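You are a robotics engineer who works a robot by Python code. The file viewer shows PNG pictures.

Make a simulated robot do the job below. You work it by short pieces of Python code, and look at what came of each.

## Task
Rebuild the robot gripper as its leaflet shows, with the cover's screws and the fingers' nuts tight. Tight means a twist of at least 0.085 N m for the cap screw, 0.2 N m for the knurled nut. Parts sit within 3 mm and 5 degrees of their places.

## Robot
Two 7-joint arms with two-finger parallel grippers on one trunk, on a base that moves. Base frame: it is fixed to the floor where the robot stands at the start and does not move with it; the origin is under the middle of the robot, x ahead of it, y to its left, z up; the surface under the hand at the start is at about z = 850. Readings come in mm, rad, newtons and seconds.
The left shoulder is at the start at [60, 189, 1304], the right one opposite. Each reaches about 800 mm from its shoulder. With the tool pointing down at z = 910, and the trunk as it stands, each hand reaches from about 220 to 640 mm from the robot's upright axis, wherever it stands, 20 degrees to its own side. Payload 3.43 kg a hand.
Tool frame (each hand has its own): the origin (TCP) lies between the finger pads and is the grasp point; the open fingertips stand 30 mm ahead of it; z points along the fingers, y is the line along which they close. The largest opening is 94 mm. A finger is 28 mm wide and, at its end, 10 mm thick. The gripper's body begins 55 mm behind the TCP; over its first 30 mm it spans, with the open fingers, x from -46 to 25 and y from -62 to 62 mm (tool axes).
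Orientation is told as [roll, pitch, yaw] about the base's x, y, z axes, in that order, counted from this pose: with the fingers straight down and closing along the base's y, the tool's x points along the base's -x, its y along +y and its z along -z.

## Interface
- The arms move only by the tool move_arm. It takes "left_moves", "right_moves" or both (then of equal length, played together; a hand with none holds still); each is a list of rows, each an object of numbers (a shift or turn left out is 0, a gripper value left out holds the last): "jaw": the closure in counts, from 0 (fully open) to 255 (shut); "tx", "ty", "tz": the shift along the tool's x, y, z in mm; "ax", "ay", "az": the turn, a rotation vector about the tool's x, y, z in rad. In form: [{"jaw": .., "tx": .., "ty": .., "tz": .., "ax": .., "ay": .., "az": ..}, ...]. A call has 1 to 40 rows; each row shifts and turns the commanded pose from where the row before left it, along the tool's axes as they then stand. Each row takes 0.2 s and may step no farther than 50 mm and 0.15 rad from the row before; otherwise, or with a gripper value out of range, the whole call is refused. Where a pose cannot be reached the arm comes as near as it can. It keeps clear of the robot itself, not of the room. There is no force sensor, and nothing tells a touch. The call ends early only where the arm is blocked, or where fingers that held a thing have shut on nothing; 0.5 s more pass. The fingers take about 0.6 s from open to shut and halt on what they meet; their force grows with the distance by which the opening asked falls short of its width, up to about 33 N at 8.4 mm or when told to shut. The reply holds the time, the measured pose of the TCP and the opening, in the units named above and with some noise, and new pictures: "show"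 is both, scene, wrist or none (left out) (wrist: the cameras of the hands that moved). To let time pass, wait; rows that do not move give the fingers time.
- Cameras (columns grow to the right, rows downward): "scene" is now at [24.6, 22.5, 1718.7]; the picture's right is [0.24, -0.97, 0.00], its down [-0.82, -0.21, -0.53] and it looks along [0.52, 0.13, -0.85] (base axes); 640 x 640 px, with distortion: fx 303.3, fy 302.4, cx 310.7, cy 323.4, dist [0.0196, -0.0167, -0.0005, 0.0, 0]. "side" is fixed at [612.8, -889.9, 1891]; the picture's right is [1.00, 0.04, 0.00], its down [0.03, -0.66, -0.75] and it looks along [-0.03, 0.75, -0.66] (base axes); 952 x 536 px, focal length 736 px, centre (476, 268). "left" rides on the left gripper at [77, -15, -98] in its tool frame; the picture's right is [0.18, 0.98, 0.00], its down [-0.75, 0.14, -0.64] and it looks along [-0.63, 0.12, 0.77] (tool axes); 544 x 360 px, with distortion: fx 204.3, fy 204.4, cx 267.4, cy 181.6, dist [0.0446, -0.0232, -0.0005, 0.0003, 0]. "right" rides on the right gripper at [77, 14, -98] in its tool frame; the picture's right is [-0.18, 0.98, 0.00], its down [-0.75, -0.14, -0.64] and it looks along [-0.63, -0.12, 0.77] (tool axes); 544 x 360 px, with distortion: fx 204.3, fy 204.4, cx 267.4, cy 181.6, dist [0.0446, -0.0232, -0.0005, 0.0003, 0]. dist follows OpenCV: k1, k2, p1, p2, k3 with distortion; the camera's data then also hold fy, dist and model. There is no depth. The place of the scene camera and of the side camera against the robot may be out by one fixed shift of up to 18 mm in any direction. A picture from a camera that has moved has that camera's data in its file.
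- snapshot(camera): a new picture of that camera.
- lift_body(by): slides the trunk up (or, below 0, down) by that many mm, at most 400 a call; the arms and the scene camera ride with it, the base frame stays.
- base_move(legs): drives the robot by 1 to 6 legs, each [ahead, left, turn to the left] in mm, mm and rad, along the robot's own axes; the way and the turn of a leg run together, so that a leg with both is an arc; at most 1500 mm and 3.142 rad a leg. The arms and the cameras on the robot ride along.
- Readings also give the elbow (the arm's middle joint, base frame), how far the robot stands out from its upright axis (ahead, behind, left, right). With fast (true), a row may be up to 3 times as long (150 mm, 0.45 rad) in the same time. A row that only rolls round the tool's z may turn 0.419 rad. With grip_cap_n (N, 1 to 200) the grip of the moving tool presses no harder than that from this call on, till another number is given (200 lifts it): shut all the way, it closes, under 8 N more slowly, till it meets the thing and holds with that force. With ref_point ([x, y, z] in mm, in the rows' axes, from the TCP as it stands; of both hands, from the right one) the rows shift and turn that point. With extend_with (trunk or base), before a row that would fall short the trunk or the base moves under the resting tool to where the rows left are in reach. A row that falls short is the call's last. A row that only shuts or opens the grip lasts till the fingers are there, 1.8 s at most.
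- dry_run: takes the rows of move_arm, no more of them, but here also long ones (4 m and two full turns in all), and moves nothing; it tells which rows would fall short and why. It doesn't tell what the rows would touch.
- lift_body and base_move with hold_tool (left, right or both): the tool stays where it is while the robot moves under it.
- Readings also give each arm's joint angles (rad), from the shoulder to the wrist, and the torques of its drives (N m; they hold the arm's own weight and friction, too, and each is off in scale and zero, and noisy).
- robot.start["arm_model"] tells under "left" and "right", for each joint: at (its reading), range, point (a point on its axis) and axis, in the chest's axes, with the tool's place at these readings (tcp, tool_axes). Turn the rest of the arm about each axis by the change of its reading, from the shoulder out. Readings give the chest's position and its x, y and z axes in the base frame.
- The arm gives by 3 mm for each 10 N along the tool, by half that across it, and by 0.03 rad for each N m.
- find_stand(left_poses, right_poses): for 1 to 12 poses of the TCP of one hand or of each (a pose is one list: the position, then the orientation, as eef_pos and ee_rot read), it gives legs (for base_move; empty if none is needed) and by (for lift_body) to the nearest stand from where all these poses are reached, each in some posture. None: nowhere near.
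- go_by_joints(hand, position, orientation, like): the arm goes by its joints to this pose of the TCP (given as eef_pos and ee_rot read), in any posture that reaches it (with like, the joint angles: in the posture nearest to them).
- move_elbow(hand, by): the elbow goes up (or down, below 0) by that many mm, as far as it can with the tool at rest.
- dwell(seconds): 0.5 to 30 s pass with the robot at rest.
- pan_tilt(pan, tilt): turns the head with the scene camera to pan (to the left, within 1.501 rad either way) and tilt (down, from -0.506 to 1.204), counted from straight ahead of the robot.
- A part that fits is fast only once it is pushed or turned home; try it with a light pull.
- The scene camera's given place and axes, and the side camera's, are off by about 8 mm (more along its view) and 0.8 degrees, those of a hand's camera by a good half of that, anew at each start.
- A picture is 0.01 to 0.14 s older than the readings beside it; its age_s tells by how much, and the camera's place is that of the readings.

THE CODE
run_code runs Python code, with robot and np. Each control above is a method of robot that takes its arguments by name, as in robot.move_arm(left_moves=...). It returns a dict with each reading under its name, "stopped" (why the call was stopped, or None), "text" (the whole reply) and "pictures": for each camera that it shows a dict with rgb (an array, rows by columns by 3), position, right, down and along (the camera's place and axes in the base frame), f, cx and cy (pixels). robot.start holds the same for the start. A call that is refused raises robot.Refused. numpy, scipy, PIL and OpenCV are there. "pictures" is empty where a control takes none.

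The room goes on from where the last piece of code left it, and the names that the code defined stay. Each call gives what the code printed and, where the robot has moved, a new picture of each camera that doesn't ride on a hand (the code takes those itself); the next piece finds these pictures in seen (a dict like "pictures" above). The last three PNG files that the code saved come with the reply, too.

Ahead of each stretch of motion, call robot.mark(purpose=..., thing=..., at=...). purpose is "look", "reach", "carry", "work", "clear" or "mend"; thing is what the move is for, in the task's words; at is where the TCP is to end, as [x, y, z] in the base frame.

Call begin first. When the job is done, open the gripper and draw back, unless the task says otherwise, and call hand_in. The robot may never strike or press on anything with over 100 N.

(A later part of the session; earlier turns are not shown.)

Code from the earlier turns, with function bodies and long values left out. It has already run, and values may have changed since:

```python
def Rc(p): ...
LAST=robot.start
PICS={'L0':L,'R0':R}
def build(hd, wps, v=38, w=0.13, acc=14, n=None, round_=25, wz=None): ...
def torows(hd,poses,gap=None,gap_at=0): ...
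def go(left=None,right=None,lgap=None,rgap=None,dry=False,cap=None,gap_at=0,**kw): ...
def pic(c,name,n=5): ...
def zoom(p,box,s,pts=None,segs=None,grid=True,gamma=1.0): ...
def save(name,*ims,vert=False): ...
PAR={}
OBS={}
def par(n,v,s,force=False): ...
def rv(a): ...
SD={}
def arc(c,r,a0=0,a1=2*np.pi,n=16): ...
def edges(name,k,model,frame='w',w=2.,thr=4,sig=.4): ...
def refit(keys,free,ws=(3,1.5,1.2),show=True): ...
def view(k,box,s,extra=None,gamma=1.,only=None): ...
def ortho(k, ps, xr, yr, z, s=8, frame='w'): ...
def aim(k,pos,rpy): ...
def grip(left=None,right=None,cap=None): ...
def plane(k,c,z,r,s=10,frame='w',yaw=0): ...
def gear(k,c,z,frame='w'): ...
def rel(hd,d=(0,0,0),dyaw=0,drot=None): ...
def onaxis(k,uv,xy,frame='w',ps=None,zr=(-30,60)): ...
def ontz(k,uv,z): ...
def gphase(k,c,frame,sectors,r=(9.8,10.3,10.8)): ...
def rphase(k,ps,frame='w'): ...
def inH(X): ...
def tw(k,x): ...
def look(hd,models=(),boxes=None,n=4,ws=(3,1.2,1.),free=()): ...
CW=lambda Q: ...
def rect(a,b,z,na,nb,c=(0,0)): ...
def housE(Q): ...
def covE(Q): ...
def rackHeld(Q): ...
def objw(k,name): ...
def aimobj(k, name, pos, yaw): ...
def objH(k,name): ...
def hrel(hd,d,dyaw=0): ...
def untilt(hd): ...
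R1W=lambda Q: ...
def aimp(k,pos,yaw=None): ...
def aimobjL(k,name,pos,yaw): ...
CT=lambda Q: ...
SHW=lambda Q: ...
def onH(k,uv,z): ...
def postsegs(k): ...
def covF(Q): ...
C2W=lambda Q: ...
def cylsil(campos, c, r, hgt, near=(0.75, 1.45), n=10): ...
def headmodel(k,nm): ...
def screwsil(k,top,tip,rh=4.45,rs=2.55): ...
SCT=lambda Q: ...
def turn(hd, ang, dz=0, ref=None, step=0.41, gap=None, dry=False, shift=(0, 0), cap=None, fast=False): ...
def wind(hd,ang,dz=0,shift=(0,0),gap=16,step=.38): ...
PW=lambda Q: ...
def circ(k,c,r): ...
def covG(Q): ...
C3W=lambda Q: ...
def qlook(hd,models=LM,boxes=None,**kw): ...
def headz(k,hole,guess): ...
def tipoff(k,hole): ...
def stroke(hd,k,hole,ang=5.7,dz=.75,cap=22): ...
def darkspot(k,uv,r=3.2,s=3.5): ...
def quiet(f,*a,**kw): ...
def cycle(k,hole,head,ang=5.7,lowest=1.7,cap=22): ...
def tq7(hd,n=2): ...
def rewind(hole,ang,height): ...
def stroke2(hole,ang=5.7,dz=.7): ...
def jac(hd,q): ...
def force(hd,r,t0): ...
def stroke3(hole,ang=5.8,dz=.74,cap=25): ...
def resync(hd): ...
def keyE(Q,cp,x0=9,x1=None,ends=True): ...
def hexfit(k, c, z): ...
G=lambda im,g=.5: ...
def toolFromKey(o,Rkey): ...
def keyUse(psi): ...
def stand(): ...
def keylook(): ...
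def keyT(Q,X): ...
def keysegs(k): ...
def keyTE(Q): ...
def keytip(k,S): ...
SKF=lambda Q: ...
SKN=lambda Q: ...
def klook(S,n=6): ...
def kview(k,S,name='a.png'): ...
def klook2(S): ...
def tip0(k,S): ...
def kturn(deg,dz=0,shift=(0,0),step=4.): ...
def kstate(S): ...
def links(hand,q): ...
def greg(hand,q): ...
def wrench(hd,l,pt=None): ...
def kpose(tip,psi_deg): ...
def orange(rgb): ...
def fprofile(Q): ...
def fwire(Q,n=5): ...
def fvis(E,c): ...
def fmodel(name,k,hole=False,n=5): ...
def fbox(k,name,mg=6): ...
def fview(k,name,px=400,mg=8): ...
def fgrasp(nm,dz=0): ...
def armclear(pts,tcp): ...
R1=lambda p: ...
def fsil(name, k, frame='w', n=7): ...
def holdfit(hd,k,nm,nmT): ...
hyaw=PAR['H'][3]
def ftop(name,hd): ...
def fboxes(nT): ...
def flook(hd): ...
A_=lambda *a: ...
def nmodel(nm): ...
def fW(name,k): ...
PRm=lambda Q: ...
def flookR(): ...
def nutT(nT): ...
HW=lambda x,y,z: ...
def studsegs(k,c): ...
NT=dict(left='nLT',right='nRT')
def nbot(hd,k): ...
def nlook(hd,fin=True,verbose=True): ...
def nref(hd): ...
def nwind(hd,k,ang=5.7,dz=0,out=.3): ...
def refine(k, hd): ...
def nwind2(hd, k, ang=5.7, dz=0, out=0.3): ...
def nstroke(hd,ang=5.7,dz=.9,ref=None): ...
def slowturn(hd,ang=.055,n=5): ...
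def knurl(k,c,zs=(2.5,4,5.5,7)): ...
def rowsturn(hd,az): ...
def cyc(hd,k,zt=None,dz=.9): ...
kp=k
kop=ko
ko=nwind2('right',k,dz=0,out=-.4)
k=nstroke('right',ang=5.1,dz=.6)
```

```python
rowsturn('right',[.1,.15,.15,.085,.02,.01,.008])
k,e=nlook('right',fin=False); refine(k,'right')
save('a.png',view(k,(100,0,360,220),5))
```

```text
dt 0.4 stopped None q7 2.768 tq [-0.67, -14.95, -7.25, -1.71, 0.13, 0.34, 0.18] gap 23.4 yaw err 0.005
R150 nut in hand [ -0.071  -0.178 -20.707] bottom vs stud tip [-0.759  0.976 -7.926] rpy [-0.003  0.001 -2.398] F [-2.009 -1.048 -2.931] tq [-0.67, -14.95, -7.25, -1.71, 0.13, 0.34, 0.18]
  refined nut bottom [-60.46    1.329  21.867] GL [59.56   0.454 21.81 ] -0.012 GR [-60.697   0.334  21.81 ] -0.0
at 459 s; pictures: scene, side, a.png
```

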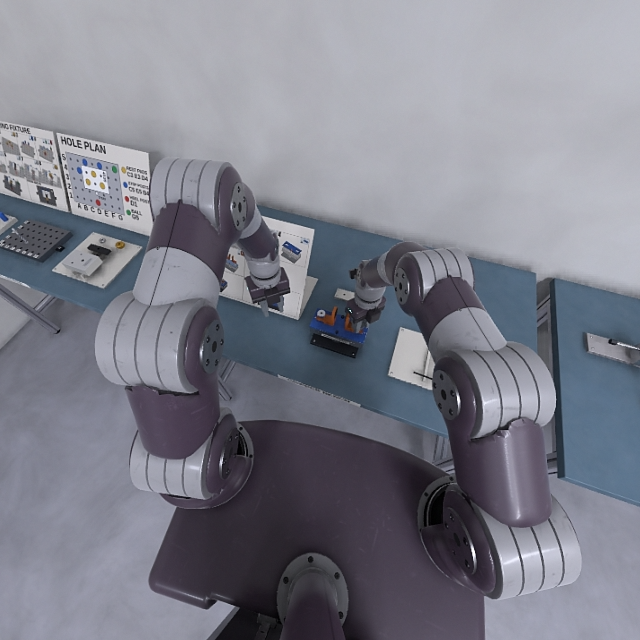

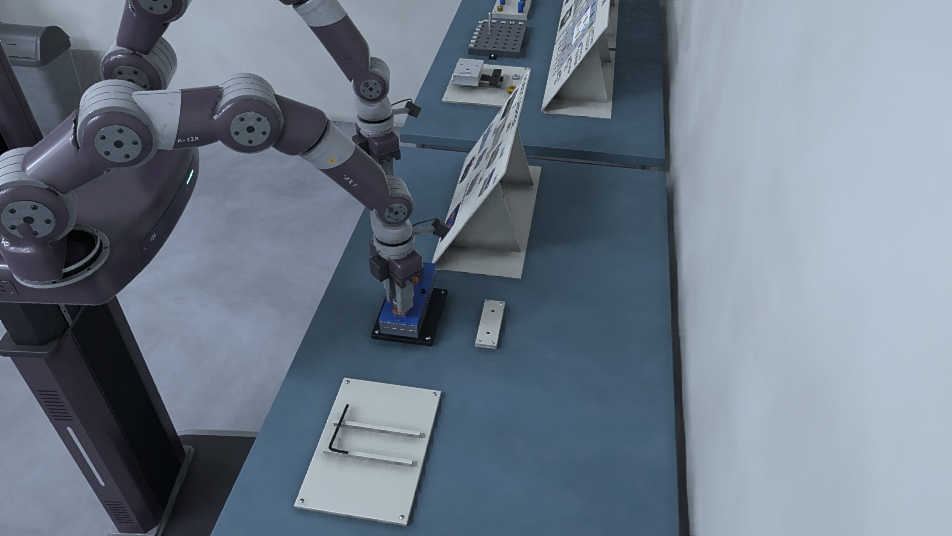

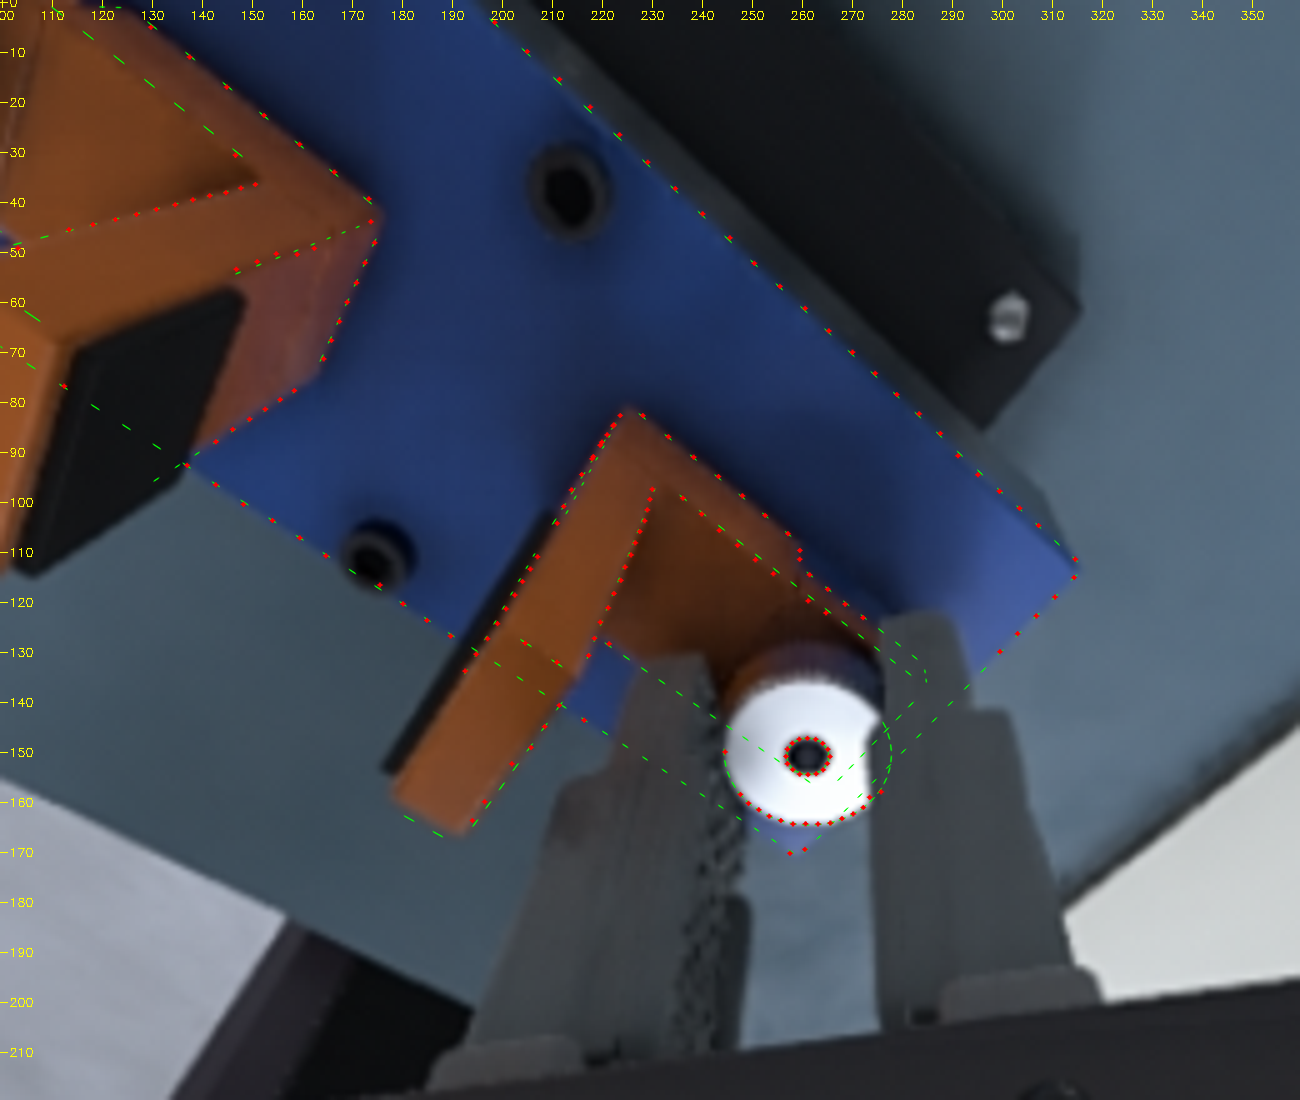

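```python
wr=[hrel('right',(-.8,0,22)),hrel('right',(-18,4,60)),(np.array([395,-60,1065.]),None)]
d=robot.dry_run(right_moves=torows('right',build('right',wr,v=34,acc=10,round_=12)))['text']; print(d); assert d.startswith('every row')
robot.mark(purpose='clear',thing='second knurled nut',at=[395,-60,1065])
r=grip(right=30); assert LAST['right_finger_gap']>28
r=go(right=wr,v=34,acc=10,round_=12)
sd=pic('side','SDF',8); sc=pic('scene','SCF',8)
save('a.png',zoom(sd,(360,240,460,355),8,gamma=.8),zoom(sc,(298,295,378,370),11,gamma=.8))
# nut heights from several views
def nutW(nm): return lambda Q:np.concatenate([arc(Q[nm],Q['nd'][1],n=16)])
for nm,x,ks in(('NLf',60,['L62','L63','L64','L65','R137','R142','R146','R148']),('NRf',-60.5,['R149','R150'])):
    par(nm,HW(x,0,37),[2,2,2],force=True); kk=[]
    for k_ in ks:
        PICS[k_]['boxes']=[]; edges(nm,k_,nutW(nm),w=3)
        if nm+'@'+k_ in OBS: kk.append(nm+'@'+k_)
    refit(kk,[nm],ws=(3,2,1.5)); print(nm,inH(PAR[nm]),SD[nm])
print([k for k in PICS if not (k[0] in 'LR' and k[1:].isdigit())])
s0=robot.start['pictures']; print(list(s0))
if 'side' in s0: save('b.png',zoom(s0['side'],(280,40,620,536),2),zoom(sd,(280,40,620,536),2))
```

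```text
every row is in reach
t460.2 right [426.0, 58.6, 971.6] [-0.006, -0.001, -2.408] gap 30.8 cmd [428.7  57.8 969.7] [ 0.     0.    -2.403] q [-0.377, 1.009, 0.424, 1.063, 0.007, 0.644, 2.779] tq [-1.48, -16.8, -9.23, -3.11, -0.13, -0.04, -0.11]
t462.8 right [392.6, -55.5, 1065.7] [-0.006, -0.001, -2.408] gap 30.8 cmd [ 395.  -60. 1065.] [ 0.     0.    -2.403] q [-0.154, 0.595, 0.49, 1.477, 0.007, 0.581, 2.553] tq [-1.31, -13.99, -8.75, -3.44, -0.14, -0.09, -0.13]
{'NLf@L62': (16, 0.41), 'NLf@L63': (16, 0.44), 'NLf@L64': (16, 0.31), 'NLf@L65': (16, 0.25), 'NLf@R137': (16, 0.15), 'NLf@R142': (16, 0.3), 'NLf@R146': (16, 0.15), 'NLf@R148': (16, 0.2)}
NLf [60.217  0.629 38.272] [0.054 0.052 0.061]
{'NRf@R149': (16, 0.1), 'NRf@R150': (16, 0.11)}
NRf [-59.752   0.312  39.018] [0.204 0.197 0.446]
['S1', 'S2', 'SD1', 'SD9', 'SC9', 'SDF', 'SCF']
['scene', 'right', 'left', 'side']
at 463 s; pictures: scene, side, a.png, b.png
```

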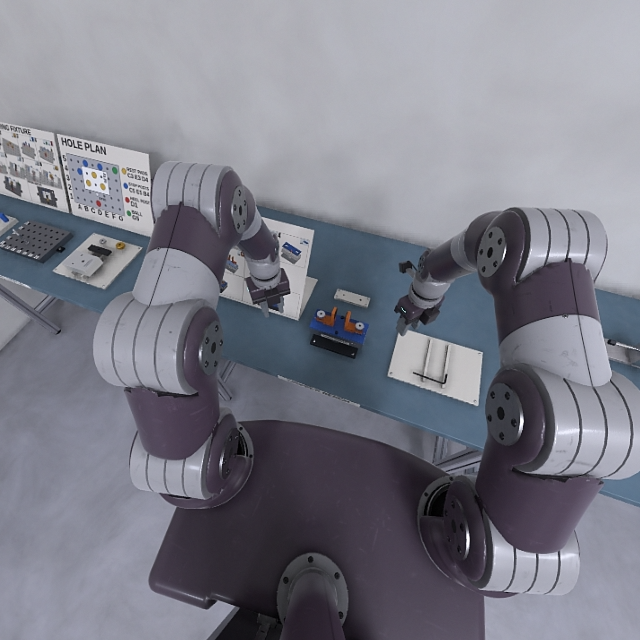

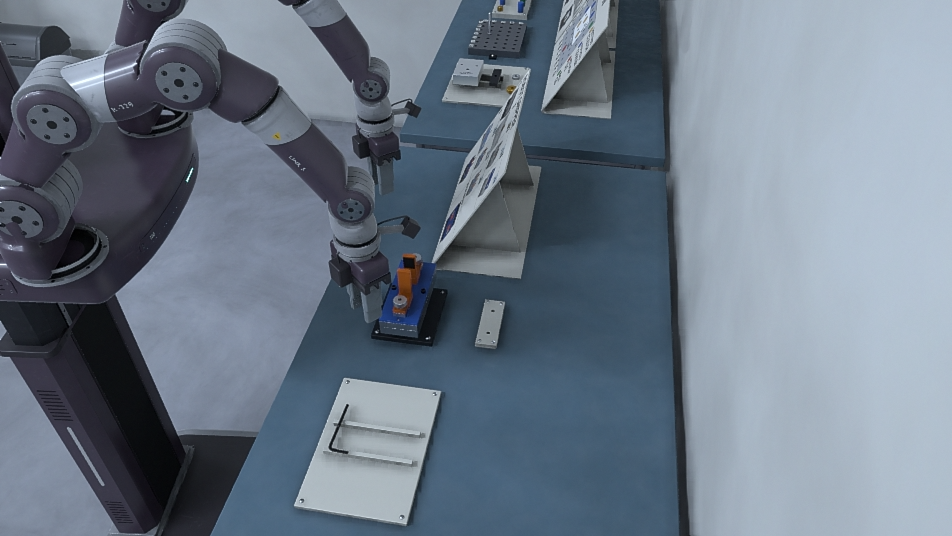

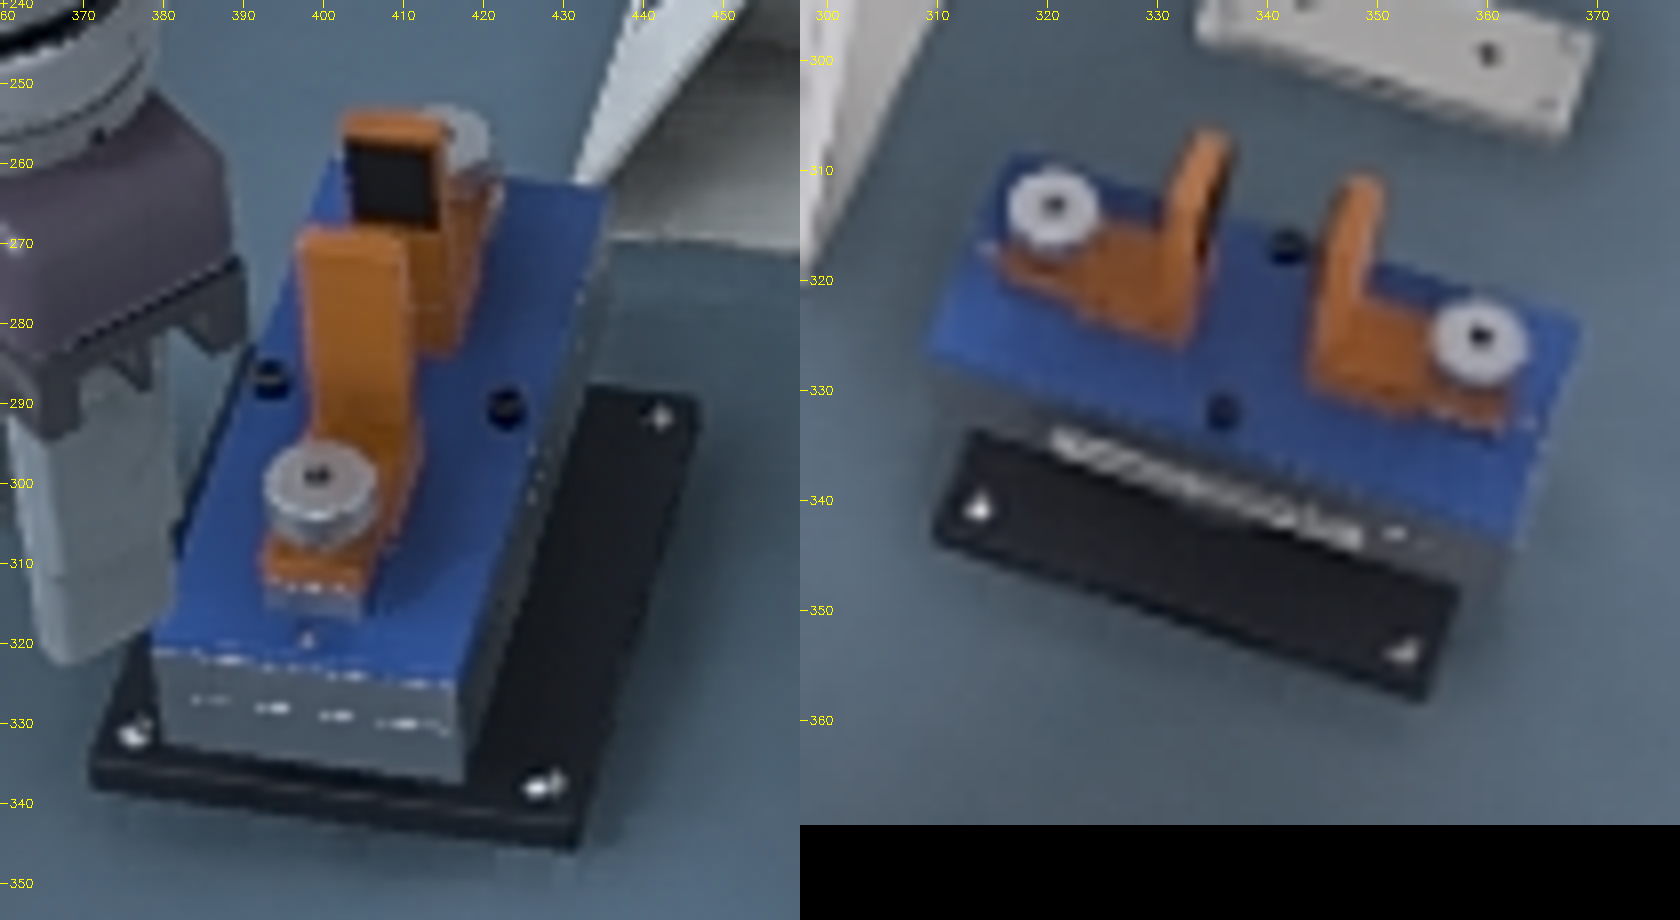

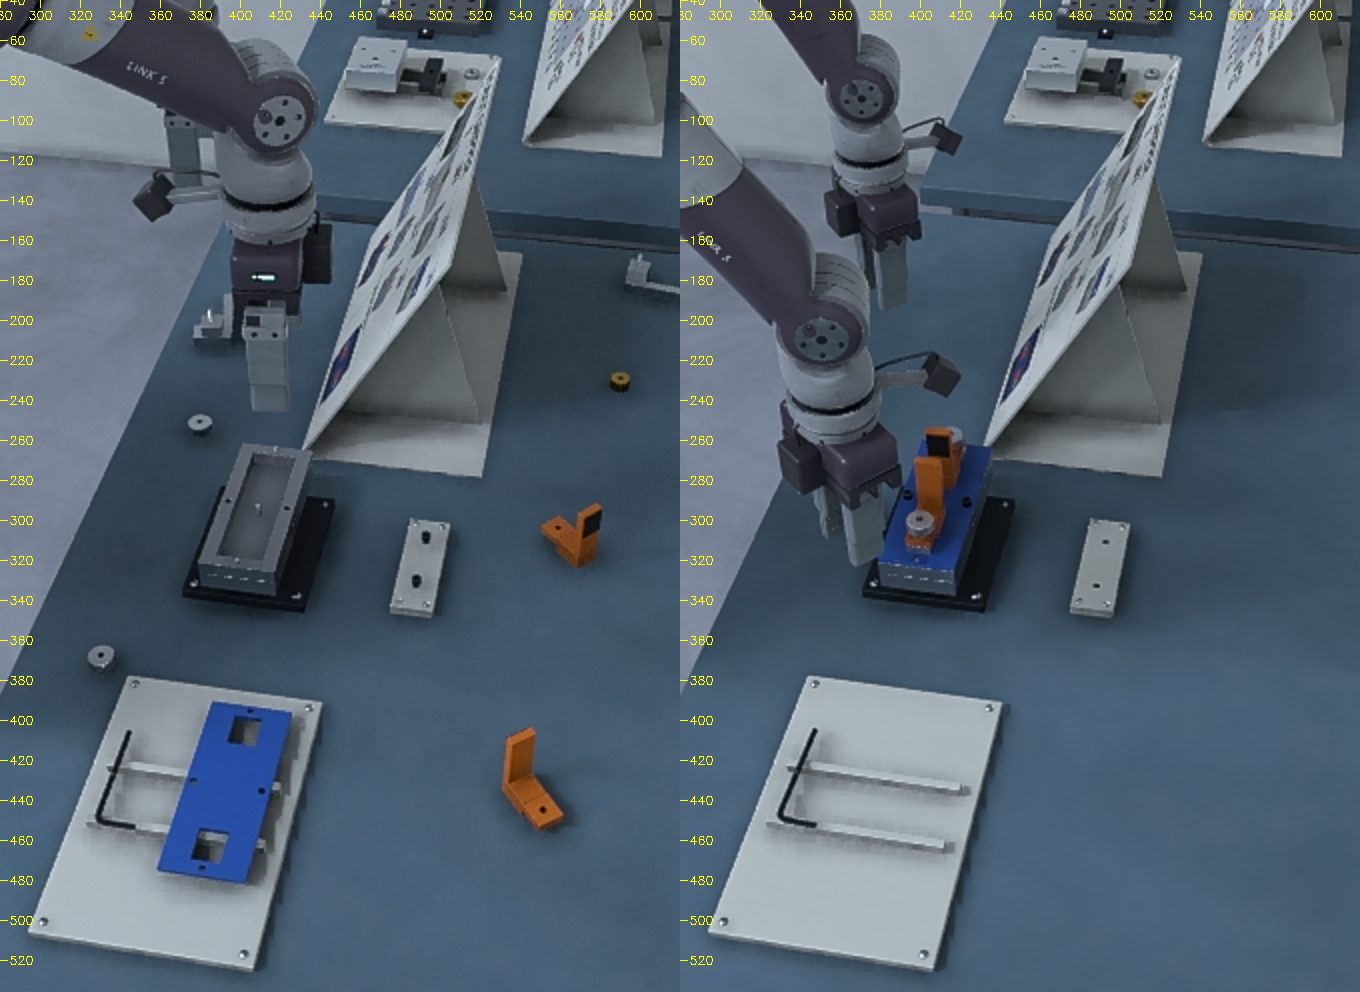

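Request:
hand_in()

```text
Handed in.
```

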